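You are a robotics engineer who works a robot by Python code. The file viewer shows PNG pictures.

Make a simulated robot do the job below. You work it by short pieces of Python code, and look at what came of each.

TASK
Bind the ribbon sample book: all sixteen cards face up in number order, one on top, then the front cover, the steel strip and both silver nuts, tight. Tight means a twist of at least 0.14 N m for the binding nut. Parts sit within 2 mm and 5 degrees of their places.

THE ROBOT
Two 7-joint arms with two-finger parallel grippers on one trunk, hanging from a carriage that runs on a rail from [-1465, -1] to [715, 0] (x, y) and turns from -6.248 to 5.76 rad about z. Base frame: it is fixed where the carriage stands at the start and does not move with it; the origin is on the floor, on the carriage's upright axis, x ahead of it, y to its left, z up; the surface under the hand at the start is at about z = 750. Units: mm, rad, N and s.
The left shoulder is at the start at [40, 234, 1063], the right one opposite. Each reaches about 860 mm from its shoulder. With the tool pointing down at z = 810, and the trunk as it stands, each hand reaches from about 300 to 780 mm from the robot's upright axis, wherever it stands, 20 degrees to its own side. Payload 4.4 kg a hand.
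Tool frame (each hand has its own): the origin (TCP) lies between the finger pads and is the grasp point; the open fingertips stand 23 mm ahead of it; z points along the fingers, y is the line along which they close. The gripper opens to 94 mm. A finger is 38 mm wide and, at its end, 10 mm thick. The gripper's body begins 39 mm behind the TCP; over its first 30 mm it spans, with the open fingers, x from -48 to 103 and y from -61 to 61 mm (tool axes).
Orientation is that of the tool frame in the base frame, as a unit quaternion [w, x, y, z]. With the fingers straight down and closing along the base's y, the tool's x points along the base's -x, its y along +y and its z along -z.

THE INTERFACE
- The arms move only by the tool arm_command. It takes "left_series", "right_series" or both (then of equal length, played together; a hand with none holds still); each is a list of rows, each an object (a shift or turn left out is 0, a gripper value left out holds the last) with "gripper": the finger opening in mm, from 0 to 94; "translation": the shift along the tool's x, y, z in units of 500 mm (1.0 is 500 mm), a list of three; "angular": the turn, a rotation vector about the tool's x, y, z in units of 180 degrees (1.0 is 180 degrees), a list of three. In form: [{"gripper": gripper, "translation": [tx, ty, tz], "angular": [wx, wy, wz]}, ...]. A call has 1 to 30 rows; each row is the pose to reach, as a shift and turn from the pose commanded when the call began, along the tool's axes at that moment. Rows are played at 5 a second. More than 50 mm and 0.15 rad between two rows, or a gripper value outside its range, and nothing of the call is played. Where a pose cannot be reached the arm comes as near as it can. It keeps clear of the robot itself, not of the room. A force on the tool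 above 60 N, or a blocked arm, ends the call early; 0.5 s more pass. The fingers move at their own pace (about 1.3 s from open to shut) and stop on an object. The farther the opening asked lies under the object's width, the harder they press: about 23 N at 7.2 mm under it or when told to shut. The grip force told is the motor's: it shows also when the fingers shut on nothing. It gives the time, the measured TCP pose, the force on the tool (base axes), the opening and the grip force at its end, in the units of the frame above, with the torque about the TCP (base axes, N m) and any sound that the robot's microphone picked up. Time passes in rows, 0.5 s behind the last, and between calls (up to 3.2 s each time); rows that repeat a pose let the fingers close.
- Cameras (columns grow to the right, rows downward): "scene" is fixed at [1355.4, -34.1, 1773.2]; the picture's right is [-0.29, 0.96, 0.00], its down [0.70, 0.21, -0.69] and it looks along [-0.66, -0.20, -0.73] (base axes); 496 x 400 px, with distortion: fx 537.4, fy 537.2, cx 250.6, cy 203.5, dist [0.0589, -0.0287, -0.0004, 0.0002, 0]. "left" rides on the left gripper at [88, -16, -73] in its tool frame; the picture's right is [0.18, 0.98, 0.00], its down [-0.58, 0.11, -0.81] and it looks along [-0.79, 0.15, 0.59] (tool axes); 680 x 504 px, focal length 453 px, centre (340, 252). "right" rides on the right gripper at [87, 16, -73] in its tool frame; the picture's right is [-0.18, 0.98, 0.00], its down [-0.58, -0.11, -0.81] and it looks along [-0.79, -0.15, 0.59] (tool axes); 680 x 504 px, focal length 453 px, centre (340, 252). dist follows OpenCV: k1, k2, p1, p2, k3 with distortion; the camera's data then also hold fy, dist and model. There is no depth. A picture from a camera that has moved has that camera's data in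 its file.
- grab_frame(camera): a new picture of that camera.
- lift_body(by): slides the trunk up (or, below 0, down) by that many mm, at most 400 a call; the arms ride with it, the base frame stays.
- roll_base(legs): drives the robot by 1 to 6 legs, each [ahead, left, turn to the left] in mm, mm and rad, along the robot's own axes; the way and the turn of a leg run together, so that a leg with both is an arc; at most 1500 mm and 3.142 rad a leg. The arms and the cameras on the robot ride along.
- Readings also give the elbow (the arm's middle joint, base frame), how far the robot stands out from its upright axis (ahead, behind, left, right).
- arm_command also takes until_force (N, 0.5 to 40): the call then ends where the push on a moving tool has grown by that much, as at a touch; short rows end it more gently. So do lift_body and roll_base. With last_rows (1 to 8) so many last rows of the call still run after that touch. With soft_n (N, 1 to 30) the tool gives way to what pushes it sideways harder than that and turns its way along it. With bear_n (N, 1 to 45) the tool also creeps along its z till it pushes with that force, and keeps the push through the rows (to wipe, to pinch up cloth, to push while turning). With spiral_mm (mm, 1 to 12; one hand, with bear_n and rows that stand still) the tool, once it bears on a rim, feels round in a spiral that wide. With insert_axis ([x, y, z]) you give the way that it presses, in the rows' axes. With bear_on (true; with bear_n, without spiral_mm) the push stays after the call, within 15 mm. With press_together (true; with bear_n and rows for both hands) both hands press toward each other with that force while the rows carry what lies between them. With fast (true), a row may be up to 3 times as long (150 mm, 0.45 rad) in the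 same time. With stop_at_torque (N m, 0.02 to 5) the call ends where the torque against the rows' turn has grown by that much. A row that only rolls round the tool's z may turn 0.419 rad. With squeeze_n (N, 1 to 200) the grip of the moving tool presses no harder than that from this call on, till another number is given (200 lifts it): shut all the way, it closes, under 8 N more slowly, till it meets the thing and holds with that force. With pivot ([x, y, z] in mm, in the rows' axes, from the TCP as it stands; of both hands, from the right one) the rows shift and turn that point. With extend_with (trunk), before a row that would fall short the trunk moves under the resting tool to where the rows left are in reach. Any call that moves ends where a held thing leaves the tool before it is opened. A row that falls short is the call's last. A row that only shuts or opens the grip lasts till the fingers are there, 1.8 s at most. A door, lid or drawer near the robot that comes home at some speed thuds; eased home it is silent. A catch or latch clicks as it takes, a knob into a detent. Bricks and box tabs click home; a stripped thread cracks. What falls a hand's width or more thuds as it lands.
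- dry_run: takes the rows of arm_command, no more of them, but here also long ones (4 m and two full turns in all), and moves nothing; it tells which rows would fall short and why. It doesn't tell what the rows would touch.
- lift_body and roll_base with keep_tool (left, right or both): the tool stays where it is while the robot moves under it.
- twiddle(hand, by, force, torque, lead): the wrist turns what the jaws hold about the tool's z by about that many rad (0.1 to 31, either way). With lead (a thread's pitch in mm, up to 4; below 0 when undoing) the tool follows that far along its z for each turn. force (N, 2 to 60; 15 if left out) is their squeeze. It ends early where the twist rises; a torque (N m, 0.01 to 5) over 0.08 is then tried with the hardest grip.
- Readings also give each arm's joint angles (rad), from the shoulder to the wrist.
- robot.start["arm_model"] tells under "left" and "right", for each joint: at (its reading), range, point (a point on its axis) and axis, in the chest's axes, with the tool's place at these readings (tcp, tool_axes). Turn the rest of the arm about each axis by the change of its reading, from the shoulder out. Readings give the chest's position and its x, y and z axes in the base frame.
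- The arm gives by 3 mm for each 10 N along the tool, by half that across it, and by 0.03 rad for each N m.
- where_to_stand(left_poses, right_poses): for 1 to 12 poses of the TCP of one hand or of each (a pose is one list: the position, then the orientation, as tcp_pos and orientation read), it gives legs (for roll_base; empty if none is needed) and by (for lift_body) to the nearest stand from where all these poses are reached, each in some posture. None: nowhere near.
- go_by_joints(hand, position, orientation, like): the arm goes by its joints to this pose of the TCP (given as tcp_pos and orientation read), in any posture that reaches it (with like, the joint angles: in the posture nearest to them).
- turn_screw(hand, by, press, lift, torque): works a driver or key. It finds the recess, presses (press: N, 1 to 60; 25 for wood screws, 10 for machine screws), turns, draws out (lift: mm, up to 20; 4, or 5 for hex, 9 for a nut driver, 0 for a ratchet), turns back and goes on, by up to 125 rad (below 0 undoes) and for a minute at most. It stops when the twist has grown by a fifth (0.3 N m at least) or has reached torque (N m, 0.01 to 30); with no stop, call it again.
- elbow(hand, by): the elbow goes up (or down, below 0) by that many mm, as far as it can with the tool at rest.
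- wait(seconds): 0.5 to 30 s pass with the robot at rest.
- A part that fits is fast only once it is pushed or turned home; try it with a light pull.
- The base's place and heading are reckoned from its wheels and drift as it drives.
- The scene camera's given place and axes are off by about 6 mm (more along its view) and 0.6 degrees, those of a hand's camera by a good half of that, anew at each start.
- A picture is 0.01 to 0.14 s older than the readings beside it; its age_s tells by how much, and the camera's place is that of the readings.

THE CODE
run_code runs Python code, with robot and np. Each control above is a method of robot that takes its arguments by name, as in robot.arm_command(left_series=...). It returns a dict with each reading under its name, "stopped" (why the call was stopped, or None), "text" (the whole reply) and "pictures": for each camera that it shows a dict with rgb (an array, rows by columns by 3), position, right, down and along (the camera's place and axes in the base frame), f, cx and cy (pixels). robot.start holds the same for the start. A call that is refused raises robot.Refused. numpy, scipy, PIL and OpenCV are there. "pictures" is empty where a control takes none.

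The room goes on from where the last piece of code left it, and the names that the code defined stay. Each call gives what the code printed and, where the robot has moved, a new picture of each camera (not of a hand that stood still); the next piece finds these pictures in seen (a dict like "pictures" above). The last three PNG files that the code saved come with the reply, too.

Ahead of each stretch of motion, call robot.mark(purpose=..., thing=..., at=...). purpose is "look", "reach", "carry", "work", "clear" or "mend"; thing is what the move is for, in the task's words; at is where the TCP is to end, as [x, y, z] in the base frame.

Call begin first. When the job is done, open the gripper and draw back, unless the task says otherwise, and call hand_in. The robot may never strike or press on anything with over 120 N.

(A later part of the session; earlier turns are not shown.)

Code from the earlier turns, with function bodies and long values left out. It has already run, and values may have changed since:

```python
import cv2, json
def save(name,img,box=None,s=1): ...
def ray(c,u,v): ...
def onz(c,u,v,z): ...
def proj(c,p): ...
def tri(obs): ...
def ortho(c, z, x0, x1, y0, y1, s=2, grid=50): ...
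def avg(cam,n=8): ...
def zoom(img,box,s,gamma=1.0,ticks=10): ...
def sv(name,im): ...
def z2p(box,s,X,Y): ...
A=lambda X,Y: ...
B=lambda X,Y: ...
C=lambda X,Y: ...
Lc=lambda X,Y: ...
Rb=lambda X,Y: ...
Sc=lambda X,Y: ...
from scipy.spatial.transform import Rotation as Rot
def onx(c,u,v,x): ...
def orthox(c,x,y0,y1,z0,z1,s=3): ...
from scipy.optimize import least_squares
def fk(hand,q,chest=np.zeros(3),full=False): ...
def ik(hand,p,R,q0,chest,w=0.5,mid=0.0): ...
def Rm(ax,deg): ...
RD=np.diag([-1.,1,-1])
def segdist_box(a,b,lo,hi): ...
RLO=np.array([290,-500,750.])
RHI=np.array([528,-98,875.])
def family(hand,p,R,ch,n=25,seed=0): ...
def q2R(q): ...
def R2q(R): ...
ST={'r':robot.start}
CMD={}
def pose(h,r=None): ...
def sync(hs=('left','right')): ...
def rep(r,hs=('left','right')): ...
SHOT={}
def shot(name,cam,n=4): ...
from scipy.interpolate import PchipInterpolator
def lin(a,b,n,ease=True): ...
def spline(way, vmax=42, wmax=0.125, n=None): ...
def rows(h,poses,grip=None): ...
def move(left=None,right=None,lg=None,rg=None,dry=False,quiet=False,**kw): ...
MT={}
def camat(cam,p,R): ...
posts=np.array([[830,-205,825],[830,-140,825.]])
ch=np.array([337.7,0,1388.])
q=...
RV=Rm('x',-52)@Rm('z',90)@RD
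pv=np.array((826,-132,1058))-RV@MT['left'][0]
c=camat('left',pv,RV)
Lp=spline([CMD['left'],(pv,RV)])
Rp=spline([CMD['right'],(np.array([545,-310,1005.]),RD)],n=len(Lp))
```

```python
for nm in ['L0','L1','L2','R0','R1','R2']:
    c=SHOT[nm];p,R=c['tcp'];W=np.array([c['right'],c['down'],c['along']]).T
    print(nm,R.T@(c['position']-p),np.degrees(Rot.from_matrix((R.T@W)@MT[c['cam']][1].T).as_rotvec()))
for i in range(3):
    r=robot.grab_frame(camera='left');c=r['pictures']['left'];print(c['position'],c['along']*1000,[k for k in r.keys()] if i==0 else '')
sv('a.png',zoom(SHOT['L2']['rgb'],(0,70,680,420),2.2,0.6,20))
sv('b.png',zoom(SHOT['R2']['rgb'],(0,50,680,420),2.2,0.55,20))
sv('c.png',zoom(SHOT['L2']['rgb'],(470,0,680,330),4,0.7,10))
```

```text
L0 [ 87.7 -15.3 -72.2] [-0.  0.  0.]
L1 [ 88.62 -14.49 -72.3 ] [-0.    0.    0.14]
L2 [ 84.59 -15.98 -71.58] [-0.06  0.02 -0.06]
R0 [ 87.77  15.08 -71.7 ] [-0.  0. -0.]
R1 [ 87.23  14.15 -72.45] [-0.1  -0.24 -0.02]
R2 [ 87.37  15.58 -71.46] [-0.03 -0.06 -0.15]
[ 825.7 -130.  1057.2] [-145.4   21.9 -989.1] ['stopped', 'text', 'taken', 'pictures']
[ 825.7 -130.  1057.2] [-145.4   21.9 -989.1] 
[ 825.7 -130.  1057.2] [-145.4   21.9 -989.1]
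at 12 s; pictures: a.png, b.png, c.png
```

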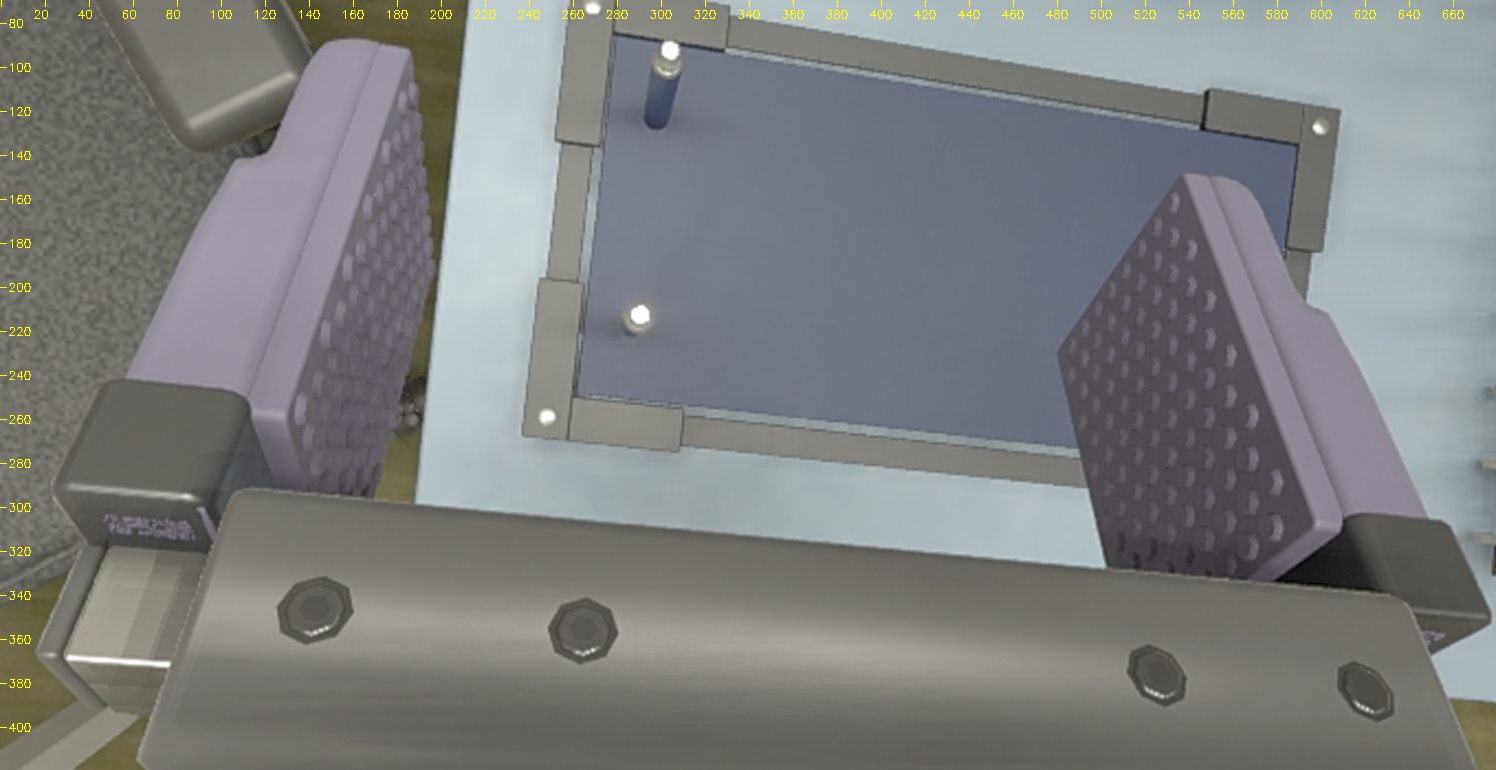

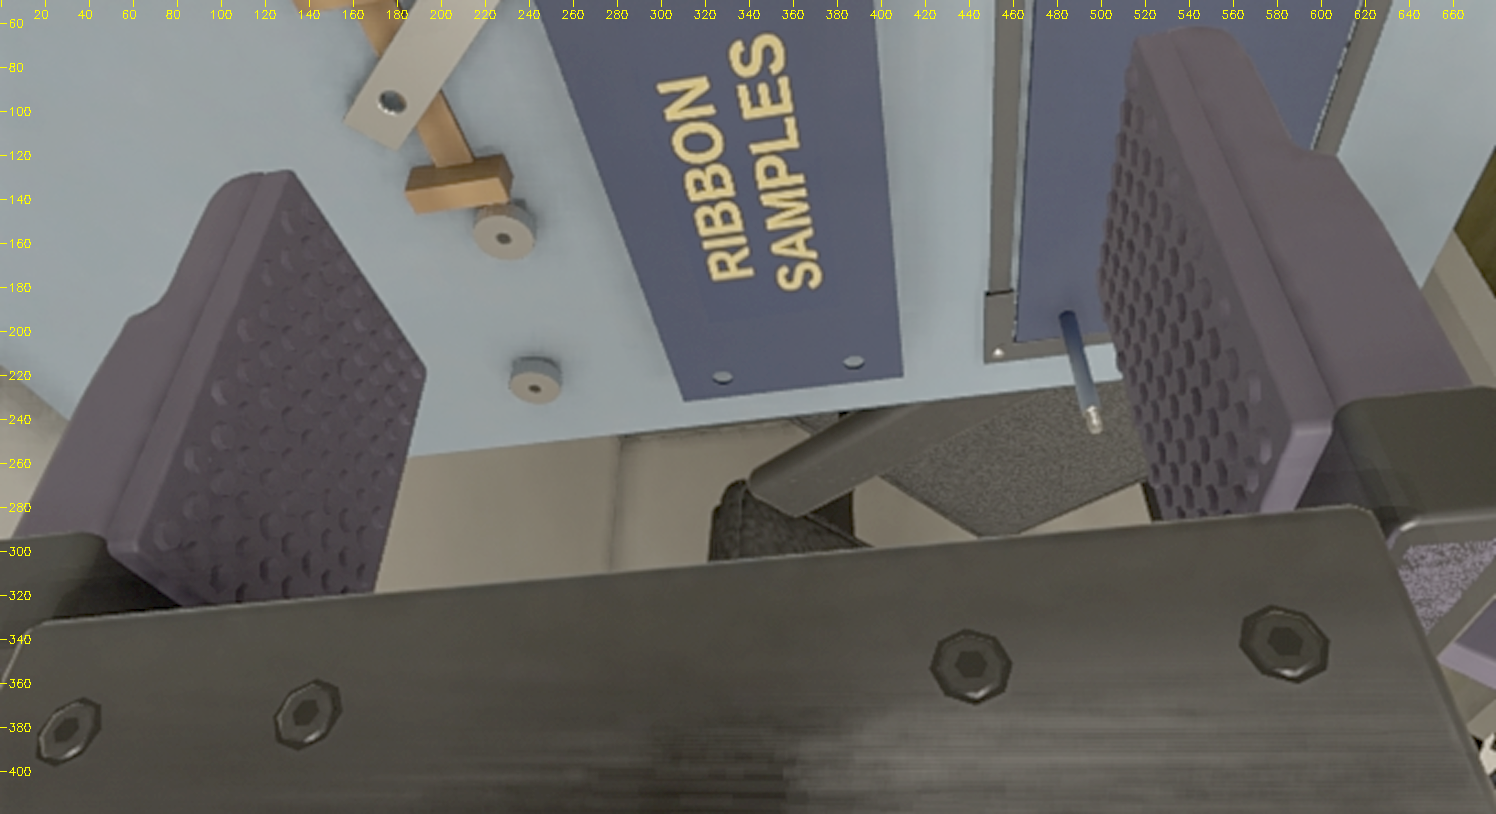

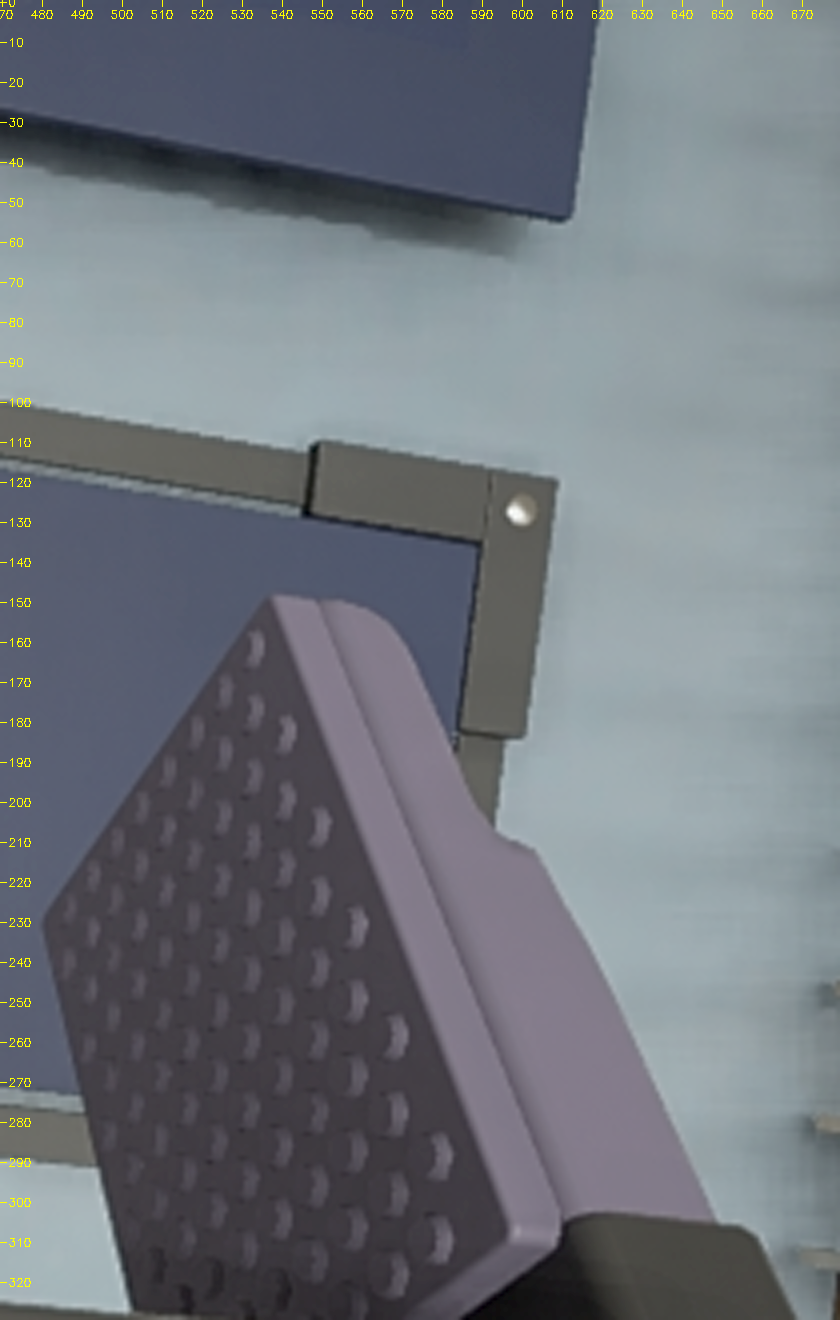

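```python
MT['left']=(np.array([87.6,-15.3,-72.3]),MT['left'][1]);MT['right']=(np.array([87.6,15.3,-72.3]),MT['right'][1])
def orthon(M):
    U,_,Vt=np.linalg.svd(M);return U@Vt
for k in MT: MT[k]=(MT[k][0],orthon(MT[k][1]))
def tcp_from_cam(c):
    t,M=MT[c['cam']];W=orthon(np.array([c['right'],c['down'],c['along']]).T);R=W@M.T
    return c['position']-R@t,R
OBS=[]  # (shot, point, u, v, sigma)
def ob(shotn,box,s,d,sig=0.6):
    for k,(X,Y) in d.items(): OBS.append((shotn,k)+z2p(box,s,X,Y)+(sig,))
ob('S0',(110,225),10,{'cc1':(433,992),'cc2':(925,1130),'cc3':(1260,291),'cc4':(823,188),'ch1':(558,960),'ch2':(842,1038),'n1':(428,531),'n2':(149,862),'sh1':(478,296),'sh2':(740,224)},0.4)
ob('S0',(205,250),10,{'j1':(178,1010),'j2':(511,98),'j3':(1031,225),'j4':(770,1174),'t1':(348,777),'t2':(659,860),'b1':(351,950),'b2':(650,1030)},0.4)
ob('R0',(295,140),6,{'cc1':(606,873),'cc2':(1073,829),'ch1':(697,832),'ch2':(977,805),'n1':(317,591),'n2':(292,846),'sh1':(170,374),'sh2':(398,178),'j1':(1265,777)})
ob('L0',(0,0),3.5,{'j2':(218,280),'j3':(779,366),'j4':(793,937),'b2':(700,895)},0.8)
ob('L2',(225,50),6,{'j1':(266,135),'j4':(142,1257),'t1':(478,256),'t2':(396,977),'b1':(440,440)},0.5)
ob('L2',(470,0),4,{'j2':(521,509),'cc3':(572,217)})
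ob('R2',(120,0),3.6,{'cc1':(688,837),'cc2':(1047,797),'cc3':(982,10),'cc4':(421,114),'ch1':(751,798),'ch2':(965,773),'n1':(392,570),'n2':(443,816),'sh1':(210,347),'sh2':(350,133),'j1':(1202,757),'t1':(1361,882),'b1':(1314,697)})
ob('R1',(240,0),5,{'cc1':(608,375),'cc2':(1283,272),'ch1':(737,272),'ch2':(1142,208),'n2':(164,337)})
ob('R1',(530,0),9,{'j1':(188,398),'t1':(915,535),'b1':(620,100)})
ob('S0',(150,100),6,{'k0':(82,490),'k4':(327,541),'k7':(514,588),'k15':(1037,700),'k12':(836,658)},0.6)
ob('R0',(130,0),2.6,{'k0':(308,503),'k4':(647,463),'k7':(923,428)},0.8)
ob('L0',(0,0),3.5,{'k15':(704,400),'k12':(180,318)},0.8)
FO=[]
def fo(cam,box,s,lst):
    for k,sg,X,Y in lst: FO.append((cam,k,sg)+z2p(box,s,X,Y))
fo('left',(470,0),4,[('nt',1,273,596),('ft',1,43,918),('nr',1,510,1235)])
fo('left',(0,70),2.2,[('nt',-1,411,50),('ft',-1,434,262),('nr',-1,285,412),('s2',-1,315,610),('s1',-1,583,631),('s1',1,1157,676),('s2',1,1365,692)])
fo('right',(0,50),2.2,[('nt',-1,291,171),('ft',-1,427,373),('nr',-1,138,553),('nt',1,1135,38),('ft',1,1097,280),('nr',1,1293,425),('s2',-1,68,732),('s1',-1,308,714),('s1',1,971,667),('s2',1,1285,644)])
EPOCH={'R0':0,'L0':0}
CAL={'left':np.zeros(7),'right':np.zeros(7),'scene':np.zeros(7)}
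def fix(c,cal=None,off=None):
    d=CAL[c['cam']] if cal is None else cal
    W=orthon(np.array([c['right'],c['down'],c['along']]).T);p=c['position']+W@d[:3];W=W@Rot.from_rotvec(np.radians(d[3:6])).as_matrix()
    if off is not None:
        Rz=Rm('z',off[2]);p=Rz@(p-[337,0,0])+[337+off[0],off[1],0];W=Rz@W
    o=dict(c);o.update(position=p,right=W[:,0],down=W[:,1],along=W[:,2],f=c['f']*(1+d[6]/100))
    if 'fy' in c:o['fy']=c['fy']*(1+d[6]/100)
    return o
def toolcam(cam,cal=None):
    c=camat(cam,np.zeros(3),np.eye(3));c['cam']=cam;return fix(c,cal)
PT={}
def BA(verbose=True,extra=None):
    names=sorted({o[1] for o in OBS});shots=sorted({o[0] for o in OBS if SHOT[o[0]]['cam']!='scene'})
    x0=np.r_[CAL['left'],CAL['right'],CAL['scene'],np.zeros(3),[19,47,23,-23,40,15,30,-45],np.zeros(6*len(shots)),
             np.concatenate([PT[n] if n in PT else tri([(fix(SHOT[o[0]]),o[2],o[3]) for o in OBS if o[1]==n])[0] for n in names])]
    ns=32+6*len(shots)
    def res(x,detail=False):
        cal={'left':x[:7],'right':x[7:14],'scene':x[14:21]};off=x[21:24];g=x[24:32];P_=dict(zip(names,x[ns:].reshape(-1,3)))
        sn=dict(zip(shots,x[32:ns].reshape(-1,6)))
        cams={s:fix(SHOT[s],cal[SHOT[s]['cam']]+(np.r_[sn[s],0] if s in sn else 0),off if EPOCH.get(s,1)==0 else None) for s in {o[0] for o in OBS}}
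        e=[(proj(cams[s],P_[n])-[u,v])/sg for s,n,u,v,sg in OBS]
        tc={k:toolcam(k,cal[k]) for k in('left','right')}
        F={'nt':(g[0],g[1],g[2]),'ft':(-g[0],g[1],g[2]),'nr':(g[0],g[1],g[3]),'s1':(g[4],g[5],g[7]),'s2':(g[4],g[6],g[7])}
        ef=[(proj(tc[c],np.array(F[k])*[1,sg,1])-[u,v])/(2.0 if k[0]!='s' else 0.8) for c,k,sg,u,v in FO]
        hp=np.array([3,3,6,.4,.4,.4,.3])
        pr=[x[:7]/hp,x[7:14]/hp,x[14:21]/np.array([6,6,12,.6,.6,.6,.3]),off/[6,4,.4],(g[:3]-[19,47,23])/[1,.7,.5],(x[32:ns].reshape(-1,6)/[.4,.4,.4,.06,.06,.06]).ravel()]
        pr.append([(P_['t1']-P_['b1'])[0]/.3,(P_['t1']-P_['b1'])[1]/.3,(P_['t2']-P_['b2'])[0]/.3,(P_['t2']-P_['b2'])[1]/.3,(P_['t1']-P_['t2'])[2]/.2,(P_['b1']-P_['b2'])[2]/.2])
        pr.append([(P_[k][2]-P_['j1'][2])/.3 for k in('j2','j3','j4')]+[(P_[k][2]-P_['cc1'][2])/.3 for k in('cc2','cc3','cc4')]+[(P_['n1']-P_['n2'])[2]/.3])
        if extra: pr.append(extra(P_))
        if detail: return e,ef,P_,cal,off,g
        return np.r_[np.ravel(e),np.ravel(ef),np.concatenate(pr)]
    r=least_squares(res,x0,loss='soft_l1',f_scale=2,x_scale='jac')
    e,ef,P_,cal,off,g=res(r.x,True)
    for k in cal: CAL[k]=cal[k].copy()
    PT.update(P_);ST['off0']=off
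    if verbose:
        print('cost',r.cost,'n',len(r.fun)-len(x0));print(CAL,off,g)
        for n in names: print(n,P_[n])
        print('big',[(o[0],o[1],(a*o[4]).round(1)) for o,a in zip(OBS,e) if np.linalg.norm(a)>2.2])
        print('fingers',np.round(np.linalg.norm(ef,axis=1),1))
BA()
```

```text
cost 16.11430427671279 n 117
{'left': array([-5.94, -0.39, -6.65, -0.05, -0.07, -0.19,  0.05]), 'right': array([ 3.71,  2.17,  2.99, -0.22,  0.5 , -0.13, -0.16]), 'scene': array([ 2.25,  3.58, -0.43,  0.11,  0.49, -0.1 ,  0.04])} [-1.15  0.58  0.08] [ 18.19  47.74  23.07 -27.95  25.94  21.52  39.25 -48.03]
b1 [ 826.27 -206.18  753.03]
b2 [ 826.19 -142.3   753.04]
cc1 [ 841.11 -394.43  766.13]
cc2 [ 841.37 -284.33  766.13]
cc3 [ 611.51 -284.67  766.14]
cc4 [ 611.95 -394.1   766.08]
ch1 [ 826.26 -371.68  766.35]
ch2 [ 826.3  -307.55  766.33]
j1 [ 849.17 -237.01  751.49]
j2 [ 603.31 -237.29  751.51]
j3 [ 602.54 -111.47  751.46]
j4 [ 849.04 -111.01  751.53]
k0 [ 524.23 -494.33  863.18]
k12 [ 525.08 -182.09  863.86]
k15 [ 524.49 -104.22  864.75]
k4 [ 523.85 -390.67  864.82]
k7 [ 525.41 -312.22  863.3 ]
n1 [ 727.88 -446.45  759.54]
n2 [ 825.64 -468.3   759.56]
sh1 [ 659.79 -464.14  755.84]
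sh2 [ 619.28 -413.96  753.06]
t1 [ 826.21 -206.19  820.13]
t2 [ 826.17 -142.31  820.15]
big []
fingers [0.3 0.5 0.2 0.1 1.6 0.9 0.3 0.2 0.3 0.4 0.6 1.2 1.7 0.1 1.  0.6 0.5 0.7 0.3 0.3]
at 12 s; pictures: none, as the robot has not moved
```

```python
ORDER={15:0,11:1,5:2,9:3,10:4,1:5,13:6,2:7,3:8,4:9,6:10,8:11,12:12,16:13,14:14,7:15}
def cardy(n): return -494.3+26.0*ORDER[n]
XG=359.5
def settle(h):
    c=robot.grab_frame(camera=h)['pictures'][h];c['cam']=h;return tcp_from_cam(c)
tgt=np.array([XG,cardy(16),905.])
Rp=spline([CMD['right'],(np.array([490,-262,935.]),RD),(tgt,RD)])
robot.mark(purpose='reach',thing='card 16',at=[XG,cardy(16),867])
r=move(right=Rp,rg=12)
c=shot('R3','right');p,R=tcp_from_cam(c);print(p-tgt,np.degrees(Rot.from_matrix(R@RD.T).as_rotvec()))
im=c['rgb'].copy();cf=fix(c)
for i in range(16):
    for x in (524.5,480,440,400):
        uv=proj(cf,[x,-494.3+26*i,864]);cv2.circle(im,tuple(np.round(uv).astype(int)),1,(255,0,0),-1)
sv('a.png',zoom(im,(0,0,680,400),2.2,0.7,20))
```

```text
t 13.7 stopped: None
  right p [ 362.7 -157.   905.2] F [-0.8 -0.2  0.2] T [-0.02  0.    0.  ] w 12.2 gf 0.0 elb [ 389. -478. 1104.] q [ 0.03  0.8  -1.67  2.35 -0.04 -1.56  1.65]
  > right joints allow a turn about the tool's z of: [2.967, -5.411]
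  err right [ 3.2 -0.7  0.2] [-0.23  0.   -0.11]
[ 1.81 -0.01  0.4 ] [-0.09 -0.18 -0.06]
at 14 s; pictures: scene, right, a.png
```

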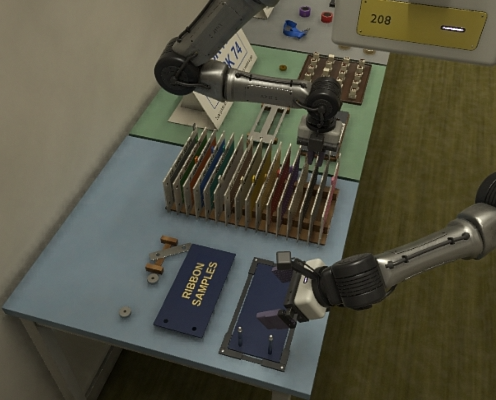

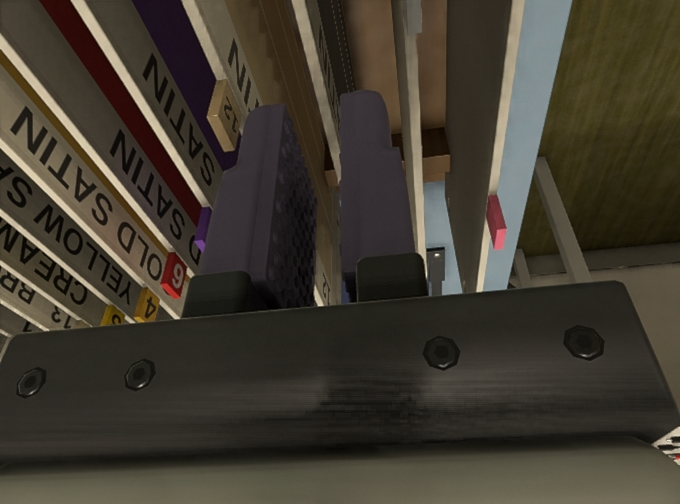

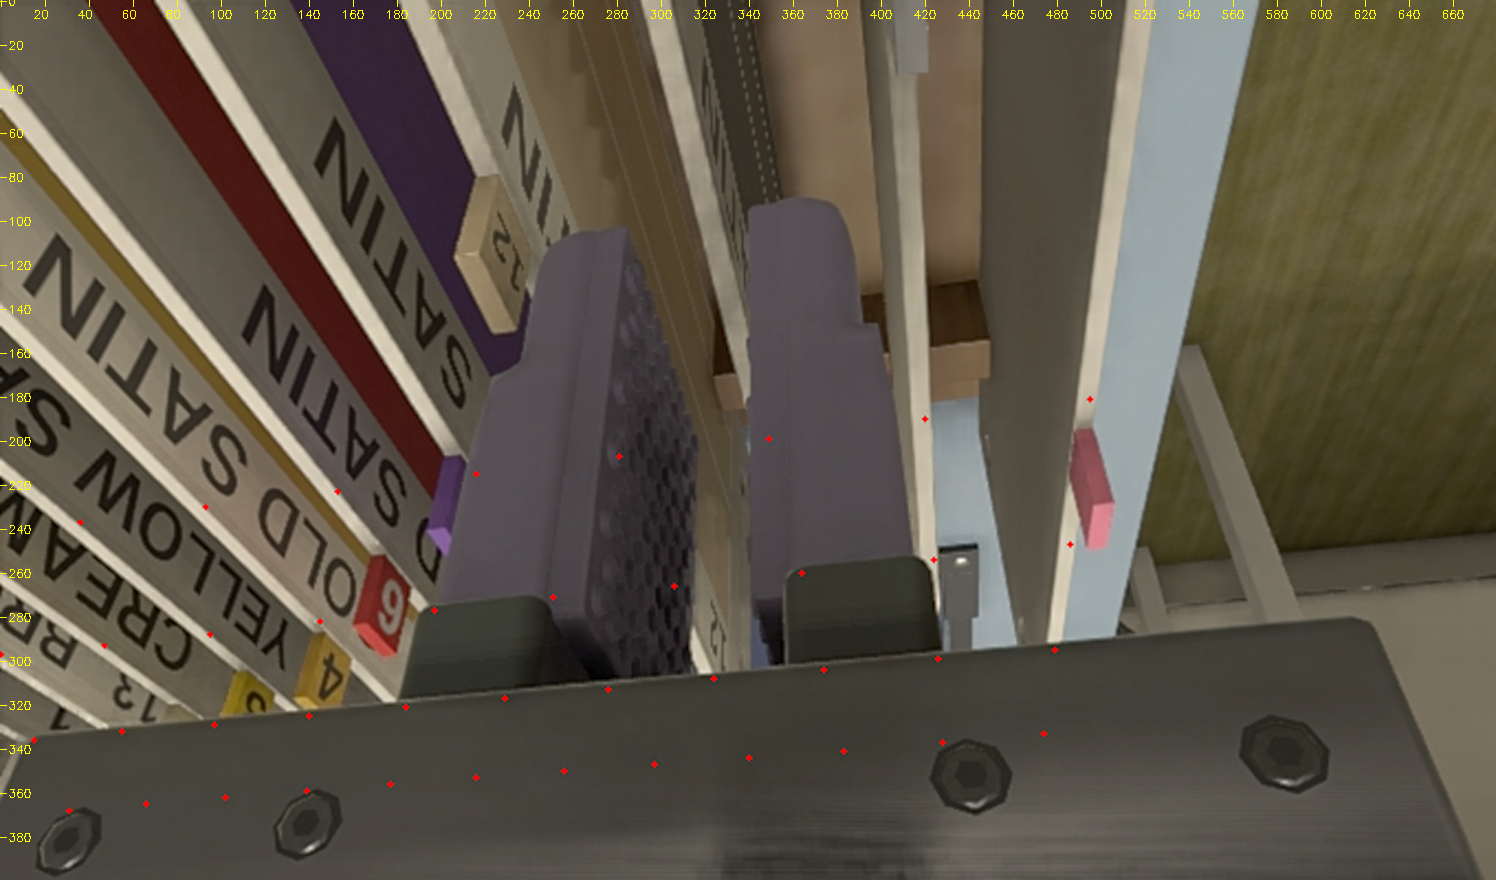

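```python
def ony(c,u,v,y):
    d=ray(c,u,v); return c['position']+d*(y-c['position'][1])/d[1]
for X,Y in [(456,256),(493,332),(495,176),(473,178),(469,256)]:
    print(ony(cf,*z2p((0,0),2.2,X,Y),-182.3+1.5))
def edge_profile(c,x0,x1,yc,z=864,hw=6):
    ys=np.arange(yc-hw,yc+hw,0.1);xs=np.arange(x0,x1,1.)
    Y,X=np.meshgrid(ys,xs);uv=proj(c,np.stack([X,Y,np.full_like(X,z)],-1)).astype(np.float32)
    g=cv2.remap(c['rgb'].astype(np.float32).sum(2),uv[...,0],uv[...,1],cv2.INTER_LINEAR).mean(0)
    d=np.gradient(g);i=np.argmax(g)
    a=max(0,i-35);b=min(len(g),i+35)
    return ys[a+np.argmax(d[a:i+1])],ys[i+np.argmin(d[i:b])]
for i in range(10,16):
    print(i,-494.3+26*i,np.array(edge_profile(cf,337,345,-494.3+26*i)),np.array(edge_profile(cf,350,360,-494.3+26*i)))
sv('a.png',ortho(cf,864,320,440,-260,-80,7,20))
```

```text
[ 339.08 -180.8   888.53]
[ 349.62 -180.8   888.87]
[ 342.45 -180.8   868.83]
[ 338.35 -180.8   875.35]
[ 341.37 -180.8   885.59]
10 -234.3 [-237.5 -234.2] [-237.5 -234.2]
11 -208.3 [-211.3 -208. ] [-211.3 -208.1]
12 -182.3 [-185.  -181.9] [-188.3 -187. ]
13 -156.3 [-158.7 -155.6] [-158.8 -155.6]
14 -130.3 [-132.5 -127.9] [-132.3 -129.3]
15 -104.30000000000001 [-106.2 -103.2] [-106.2 -103.2]
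at 14 s; pictures: a.png
```

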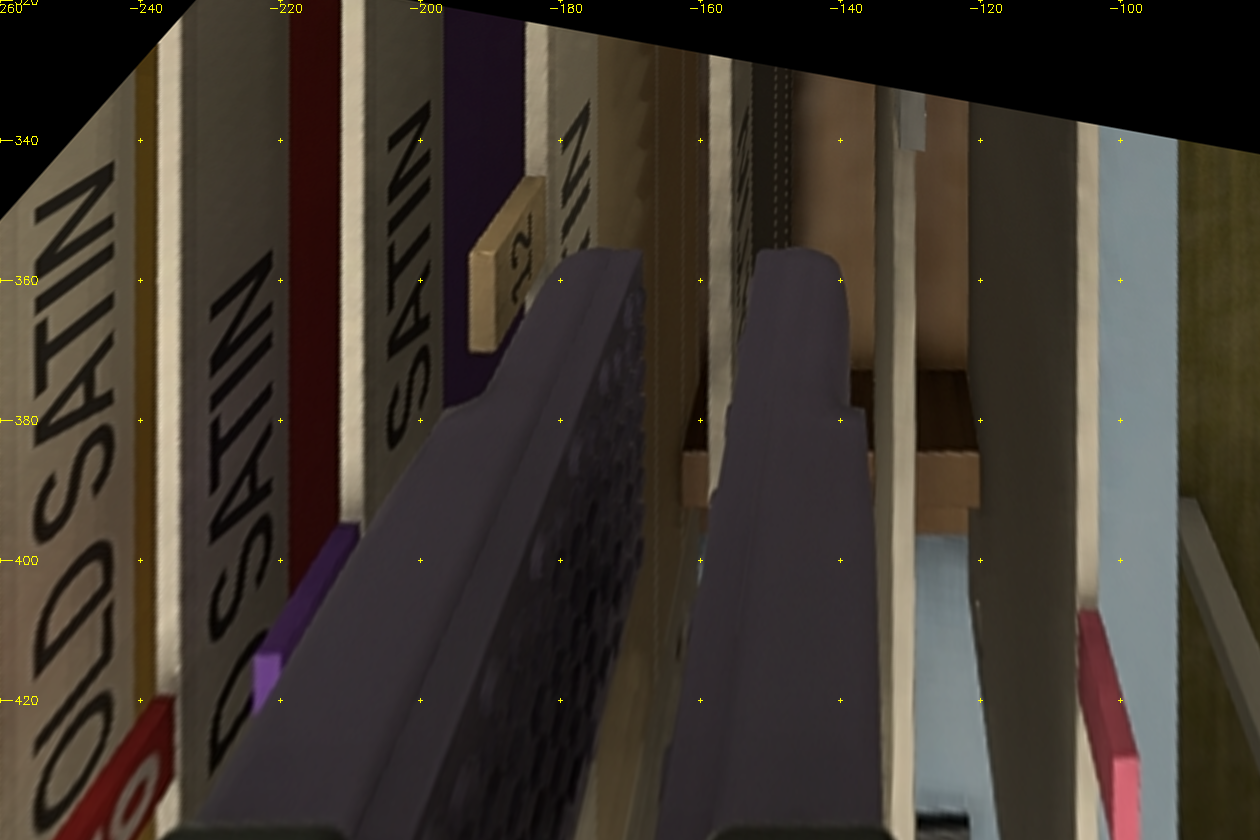

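```python
def cardy(n): return -157.1+26.0*(ORDER[n]-13)
ZG=866.
g=np.array([XG,cardy(16),ZG])
Rp=lin(CMD['right'],(g,RD),3)+[(g,RD)]*2
r=move(right=Rp,rg=[12,12,12,0,0])
pg,Rg=settle('right');print(pg,np.degrees(Rot.from_matrix(Rg@RD.T).as_rotvec()))
```

```text
t 15.6 stopped: None
  right p [ 360.  -158.6  865.6] F [ 0.6  0.9 -1. ] T [ 0.09  0.01 -0.01] w 2.6 gf 23.2 elb [ 386. -478. 1100.] q [ 0.04  0.78 -1.67  2.23 -0.04 -1.44  1.66]
  > right joints allow a turn about the tool's z of: [2.967, -5.411]
  err right [ 0.5 -1.5 -0.4] [ 0.11 -0.11  0.11]
[ 361.28 -158.49  865.35] [ 0.17 -0.13  0.07]
at 16 s; pictures: scene, right
```

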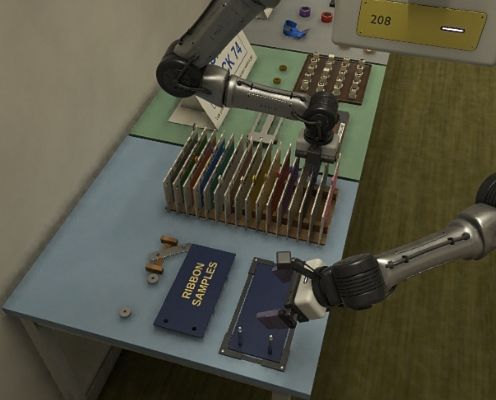

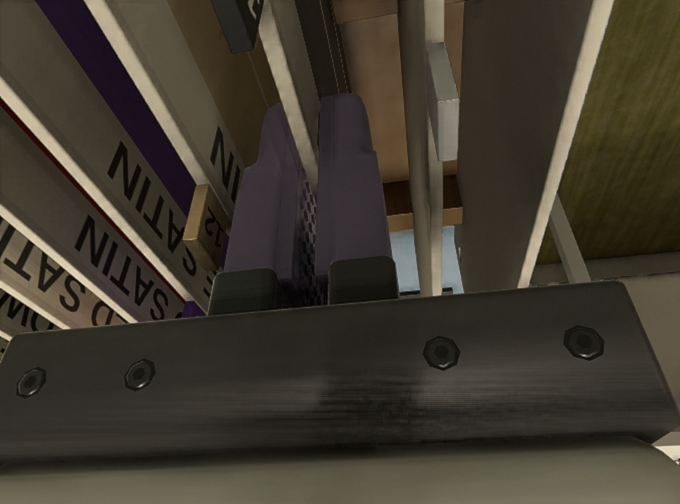

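```python
def boxpts(lo,hi,step=8):
    ax=[np.linspace(l,h,max(2,int(np.ceil((h-l)/step))+1)) for l,h in zip(lo,hi)]
    G=np.stack(np.meshgrid(*ax,indexing='ij'),-1).reshape(-1,3)
    m=np.any((np.abs(G-lo)<1e-6)|(np.abs(G-hi)<1e-6),1);return G[m]
def handboxes(w,side=1):
    h=w/2
    B=[((-19,h,3),(19,h+10,23)),((-19,-h-10,3),(19,-h,23)),((-19,h,-39),(19,h+14,3)),((-19,-h-14,-39),(19,-h,3)),
       ((-26,-max(48,h+14),-57),(26,max(48,h+14),-39)),((-40,-48,-95),(40,48,-57)),((-48,-17,-75),(-26,17,-39)),
       ((70,side*15-20,-100),(106,side*15+20,-55)),((-34,-34,-130),(34,34,-95)),((-45,-40,-200),(45,40,-125))]
    return [(np.array(a,float),np.array(b,float)) for a,b in B]
def handpts(w,side=1): return np.vstack([boxpts(a,b) for a,b in handboxes(w,side)])
def dbox(Pn,lo,hi): return np.linalg.norm(np.maximum(0,np.maximum(np.array(lo)-Pn,Pn-np.array(hi))),axis=1).min()
INRACK=set(range(1,17))
POST=np.array([PT['t1'],PT['t2']])
def obstacles(skip=None):
    O={'cover':[((611,-395,750),(842,-284,766.3))],'table':[((-500,-730,700),(895,-40,749.5))],'jig':[((596,-244,749),(856,-104,754))],
       'posts':[((p[0]-4,p[1]-4,750),(p[0]+4,p[1]+4,820.2)) for p in POST],'rackbase':[((305,-510,749),(515,-90,754)),((335,-510,749),(360,-90,775)),((455,-510,749),(480,-90,775))]}
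    O['cards']=[((294,cardy(n)-1.5,754),(525,cardy(n)+1.5,865)) for n in INRACK if n!=skip]+[((345+12.4*(12-n),cardy(n)-1.5,864),(357+12.4*(12-n),cardy(n)+1.5,881)) for n in INRACK if n!=skip]
    return {k:v for k,v in O.items() if v}
def check(poses,pts,skip=None,start=None,ignore=(),other='left',ow=94):
    O=obstacles(skip);res={}
    seq=([start] if start else [])+list(poses);fine=[]
    for a,b in zip(seq[:-1],seq[1:]): fine+=lin(a,b,3,False)
    po,Ro=CMD[other]
    for i,(p,R) in enumerate(fine):
        W=pts@R.T+p
        for k,bs in O.items():
            if k in ignore: continue
            d=min(dbox(W,a,b) for a,b in bs)
            if k not in res or d<res[k][0]: res[k]=(round(float(d),1),i//3)
        Wl=(W-po)@Ro;d=min(dbox(Wl,a,b) for a,b in handboxes(ow,-1 if other=='left' else 1))
        if other not in res or d<res[other][0]: res[other]=(round(float(d),1),i//3)
    return res
AL,GA=6.,4.
RP=Rm('x',-GA)@Rm('y',AL)@Rm('x',90)@RD
HT=np.array([[XG-509.5,0,ZG-841.],[XG-509.5,0,ZG-777.]])   # holes in the tool frame
CARDP=boxpts(np.array([XG-524.5,-1.5,ZG-864]),np.array([XG-294.5,1.5,ZG-754]))
def place_pose(zmid,R=None,H=None):
    R=RP if R is None else R;H=HT if H is None else H
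    return np.r_[POST.mean(0)[:2],zmid]-R@H.mean(0),R
def carry_path(n,hover):
    y=cardy(n);ph,Rh=hover;s=CMD['right']
    rv=Rot.from_matrix(Rh@RD.T).as_rotvec();Ri=lambda f:Rot.from_rotvec(rv*f).as_matrix()@RD
    way=[s,(np.array([XG+8,y,892]),RD),(np.array([XG+70,y,898]),RD),(np.array([598,y,898]),RD),
         (np.array([628,y+(ph[1]-y)*0.5,892]),Ri(0.42)),(np.array([650,y+(ph[1]-y)*0.92,876]),Ri(0.85)),(ph+[-6,0,10],Rh),(ph,Rh)]
    return spline(way,vmax=44,wmax=0.135)
hover=place_pose(831.)
path=carry_path(16,hover);print(len(path),hover[0])
print('card',check(path,CARDP,16,CMD['right']));print('hand',check(path,handpts(3),16,CMD['right']))
print('hand low',check([place_pose(801)],handpts(3),16,hover))
move(right=path,dry=True)
q=np.array(ST['r']['right_joint angles']);ch=np.array(ST['r']['chest position'])
for p,R in path[::2]+[path[-1]]:
    q,e=ik('right',p,R,q,ch);pts=fk('right',q,ch,True)[2];print(p.round(),q,round(e,1),pts[3].round(),round(segdist_box(pts[3],pts[5],RLO,RHI)))
```

```text
19 [ 677.01 -230.02  850.62]
card {'cover': (85.3, 18), 'table': (10.2, 0), 'jig': (30.4, 7), 'posts': (7.0, 18), 'rackbase': (0.0, 0), 'cards': (21.9, 6), 'left': (25.4, 6)}
hand {'cover': (36.5, 18), 'table': (53.3, 18), 'jig': (56.7, 18), 'posts': (116.7, 18), 'rackbase': (73.7, 0), 'cards': (9.0, 0), 'left': (85.4, 9)}
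hand low {'cover': (6.5, 0), 'table': (23.3, 0), 'jig': (34.2, 0), 'posts': (112.8, 0), 'rackbase': (94.9, 0), 'cards': (46.1, 0), 'left': (109.1, 0)}
every row is in reach
[ 363. -157.  883.] [ 0.04  0.79 -1.67  2.28 -0.03 -1.49  1.65] 0.0 [ 387. -478. 1103.] 170
[ 438. -157.  898.] [ 0.18  0.8  -1.58  2.31  0.18 -1.51  1.56] 0.0 [ 430. -480. 1109.] 185
[ 525. -157.  898.] [ 0.33  0.78 -1.47  2.22  0.4  -1.48  1.45] 0.0 [ 475. -475. 1117.] 185
[ 607. -159.  898.] [ 0.45  0.76 -1.38  2.09  0.59 -1.4   1.32] 0.0 [ 511. -471. 1128.] 201
[ 619. -175.  895.] [ 0.42  0.89 -1.32  2.06  0.77 -1.05  1.16] 0.0 [ 491. -506. 1154.] 198
[ 626. -191.  893.] [ 0.39  0.97 -1.28  1.97  1.1  -0.72  0.86] 0.0 [ 475. -527. 1174.] 184
[ 635. -205.  888.] [ 0.23  0.97 -1.08  1.82  1.66 -0.64  0.26] 0.0 [ 445. -529. 1165.] 164
[ 643. -218.  882.] [ 0.06  0.88 -0.83  1.63  2.09 -0.84 -0.2 ] 0.0 [ 414. -508. 1134.] 134
[ 656. -227.  872.] [ 0.03  0.74 -0.7   1.38  2.32 -1.12 -0.45] 0.0 [ 411. -474. 1101.] 103
[ 677. -230.  851.] [ 0.11  0.63 -0.69  1.13  2.39 -1.31 -0.55] 0.0 [ 436. -438. 1078.] 90
[ 677. -230.  851.] [ 0.11  0.63 -0.69  1.13  2.39 -1.31 -0.55] 0.0 [ 436. -438. 1078.] 90
at 16 s; pictures: scene
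```

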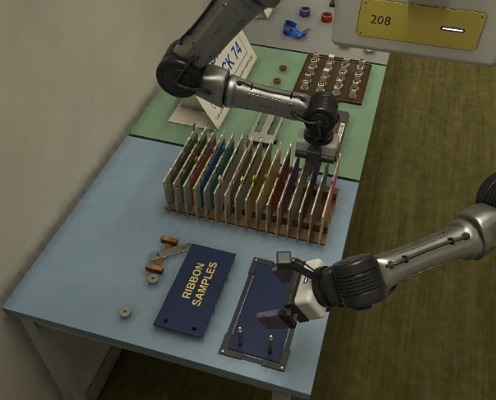

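```python
hover=place_pose(835.)
path=carry_path(16,hover)
robot.mark(purpose='carry',thing='card 16',at=place_pose(801)[0].round().tolist())
r=move(right=path)
INRACK.discard(16)
c=shot('H16','left');p,R=settle('right');print(p-hover[0],np.degrees(Rot.from_matrix(R@hover[1].T).as_rotvec()))
cl=fix(c);print(cl['position'],fix(SHOT['L2'])['position'])
im=c['rgb'].copy()
print('pred holes',proj(cl,HT@R.T+p),'posts',proj(cl,POST))
sv('a.png',zoom(im,(225,20,425,290),5,0.8))
```

```text
t 20.0 stopped: None
  right p [ 679.2 -231.2  855.6] F [-0.6  0.  -0.2] T [-0.04  0.04 -0.01] w 2.6 gf 22.9 elb [ 450. -454. 1092.] q [ 0.16  0.69 -0.83  1.15  2.53 -1.26 -0.61]
  > right joints allow a turn about the tool's z of: [3.665, -2.618]
  err right [ 2.19 -1.18  0.98] [ 0.34 -0.   -0.13]
[ 0.99 -0.95  1.69] [ 0.15 -0.25 -0.05]
[ 832.05 -129.89 1062.72] [ 832.55 -129.87 1062.91]
pred holes [[303.34  76.42]
 [288.34 208.04]] posts [[302.91  91.36]
 [289.56 211.85]]
at 20 s; pictures: scene, right, a.png
```

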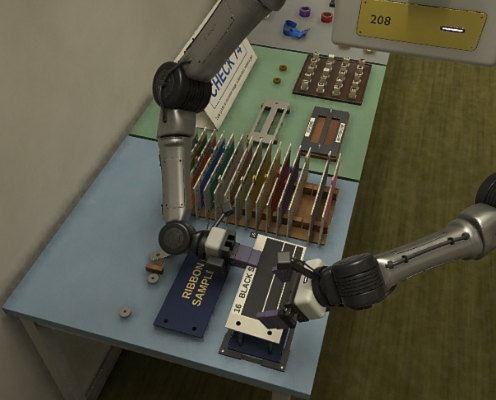

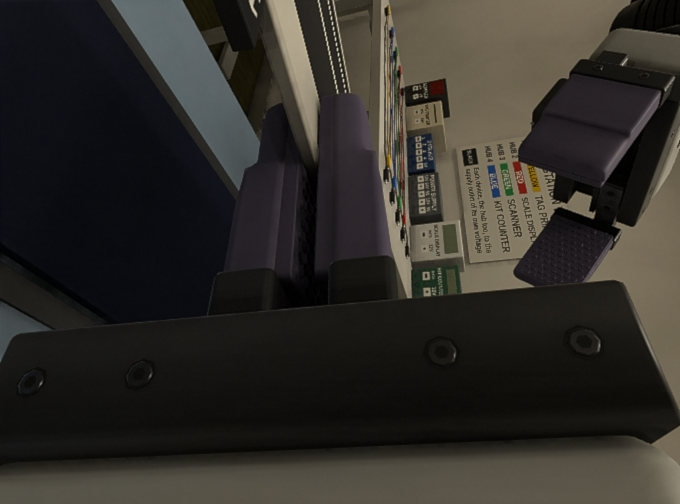

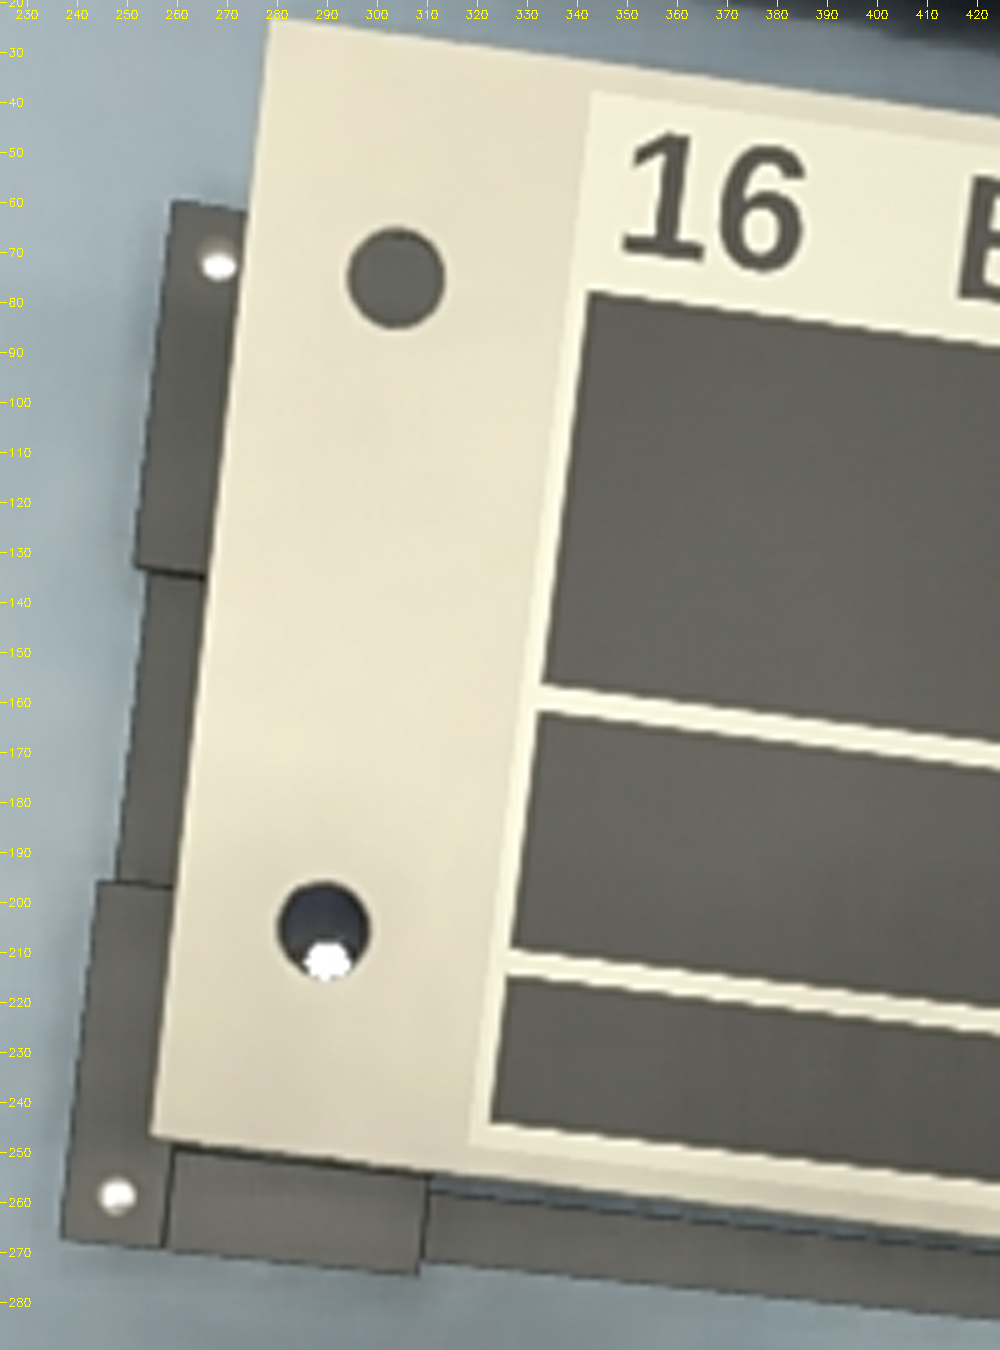

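```python
from scipy.ndimage import map_coordinates,gaussian_filter
CL=fix(SHOT['L2'])
def gray(c): return c['rgb'].astype(float).mean(2)
def blob(g,u,v,r=7,thr=235):
    ys,xs=np.mgrid[int(v)-r:int(v)+r+2,int(u)-r:int(u)+r+2];w=np.clip(g[ys,xs]-thr,0,10)*((xs-u)**2+(ys-v)**2<r*r)
    return np.array([(xs*w).sum(),(ys*w).sum()])/w.sum()
g2=gray(SHOT['L2']);TIPUV=np.array([blob(g2,304.2,92.2,6),blob(g2,290.5,212.3,6)]);print(TIPUV)
TIP=np.array([onz(CL,*uv,820.1) for uv in TIPUV]);print(TIP,np.linalg.norm(TIP[0]-TIP[1]))
def drift(c,ref=None):
    a=gray(ref or SHOT['L2'])[252:278,230:256];b=gray(c)[248:282,226:260]
    a=gaussian_filter(np.log(a+5),.8);b=gaussian_filter(np.log(b+5),.8)
    yy,xx=np.mgrid[2:24,2:24]
    def f(x): return (map_coordinates(b,[yy+4+x[1],xx+4+x[0]],order=3,mode='nearest')*x[2]+x[3]-a[yy,xx]).ravel()
    return least_squares(f,[0,0,1,0],loss='soft_l1',f_scale=.05).x[:2]
def circ(g,u,v,r0=9.6,search=9,sign=1,dr=3):
    gs=gaussian_filter(g,.6);an=np.linspace(0,2*np.pi,48,endpoint=False);cs,sn=np.cos(an),np.sin(an)
    best=None
    for du in np.arange(-search,search+.1,1):
        for dv in np.arange(-search,search+.1,1):
            o=map_coordinates(gs,[v+dv+(r0+1.5)*sn,u+du+(r0+1.5)*cs],order=1);i=map_coordinates(gs,[v+dv+(r0-1.5)*sn,u+du+(r0-1.5)*cs],order=1)
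            s=np.clip(sign*(o-i),0,60).mean()
            if best is None or s>best[0]: best=(s,u+du,v+dv)
    _,u,v=best
    for it in range(2):
        rr=np.arange(r0-dr,r0+dr,.1);Pp=map_coordinates(gs,[v+np.outer(sn,rr),u+np.outer(cs,rr)],order=3)
        d=sign*np.gradient(Pp,axis=1);k=d.argmax(1);st=d.max(1);ok=(st>0.45*np.median(st))&(k>1)&(k<len(rr)-2)
        E=np.c_[u+rr[k]*cs,v+rr[k]*sn][ok]
        s=least_squares(lambda x:np.hypot(*(E-x[:2]).T)-x[2],[u,v,r0],loss='cauchy',f_scale=.3);u,v,r0=s.x
    return np.array([u,v]),r0,int(ok.sum()),float(np.median(np.abs(s.fun)))
def measure_holes(c,p,R,H=None,show=True,sign=1):
    H=HT if H is None else H
    pred=H@R.T+p;dv=drift(c);g=gray(c);uv=[];info=[]
    for i in range(2):
        u,v=proj(CL,pred[i])+dv;r0=4.8*CL['f']/((pred[i]-CL['position'])@CL['along'])
        a=circ(g,u,v,r0,sign=sign);uv.append(a[0]-dv);info.append(np.round(a[1:],2))
    dz=pred[0,2]-pred[1,2]
    f=lambda z:np.array([onz(CL,*uv[0],z+dz/2),onz(CL,*uv[1],z-dz/2)])
    z=least_squares(lambda z:np.linalg.norm(np.diff(f(z[0]),axis=0))-64,[pred[:,2].mean()]).x[0]
    Hh=f(0.5*z+0.5*pred[:,2].mean())
    if show: print('drift',dv,'uv',np.ravel(uv),info,'z vis',round(z,1),'z fk',pred[:,2].mean().round(1),'\n holes-pred',(Hh-pred).ravel(),'holes-tips',(Hh-TIP).ravel())
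    return Hh
Hh=measure_holes(SHOT['H16'],p,R)
```

```text
[[304.09  92.31]
 [290.61 212.6 ]]
[[ 826.01 -206.01  820.1 ]
 [ 825.94 -142.12  820.1 ]] 63.88830460537895
drift [-0.28 -0.34] uv [304.04  75.56 289.52 205.57] [array([10.  , 48.  ,  0.09]), array([ 9.42, 41.  ,  0.09])] z vis 834.8 z fk 837.5 
 holes-pred [ 0.16 -1.13 -1.34 -0.1  -1.5  -1.34] holes-tips [ 1.43 -2.31 18.2   1.31 -2.72 13.9 ]
at 20 s; pictures: none, as the robot has not moved
```

```python
def corrected(Hh,zmid,yaw=True):
    p0,R0_=CMD['right'];m=Hh.mean(0);d=Hh[1]-Hh[0];t=TIP[1]-TIP[0]
    a=np.degrees(np.arctan2(t[1],t[0])-np.arctan2(d[1],d[0])) if yaw else 0
    Rz=Rm('z',a);tg=np.r_[TIP.mean(0)[:2],zmid]
    return Rz@(p0-m)+tg,Rz@R0_
t=corrected(Hh,827.)
r=move(right=lin(CMD['right'],t,2)+[t])
c=shot('H16b','left');p,R=settle('right');print(p-t[0])
Hh=measure_holes(c,p,R)
sv('a.png',zoom(c['rgb'],(225,20,425,290),4,0.8))
```

```text
t 20.7 stopped: None
  right p [ 676.6 -228.5  847.3] F [-0.3  0.  -1.1] T [-0.04  0.01 -0.03] w 2.6 gf 23.2 elb [ 447. -444. 1083.] q [ 0.13  0.65 -0.77  1.12  2.47 -1.28 -0.6 ]
  > right joints allow a turn about the tool's z of: [3.665, -2.618]
  err right [ 1.06 -1.29  1.83] [ 0.34 -0.   -0.02]
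[ 2.1  -2.49  2.07]
drift [-0.07 -0.51] uv [304.9   87.91 290.81 213.05] [array([ 9.58, 48.  ,  0.09]), array([ 9.15, 48.  ,  0.08])] z vis 826.7 z fk 828.6 
 holes-pred [-0.8   0.82 -0.94 -1.09  0.56 -0.94] holes-tips [0.11 0.77 9.66 0.02 0.49 5.51]
at 21 s; pictures: scene, right, a.png
```

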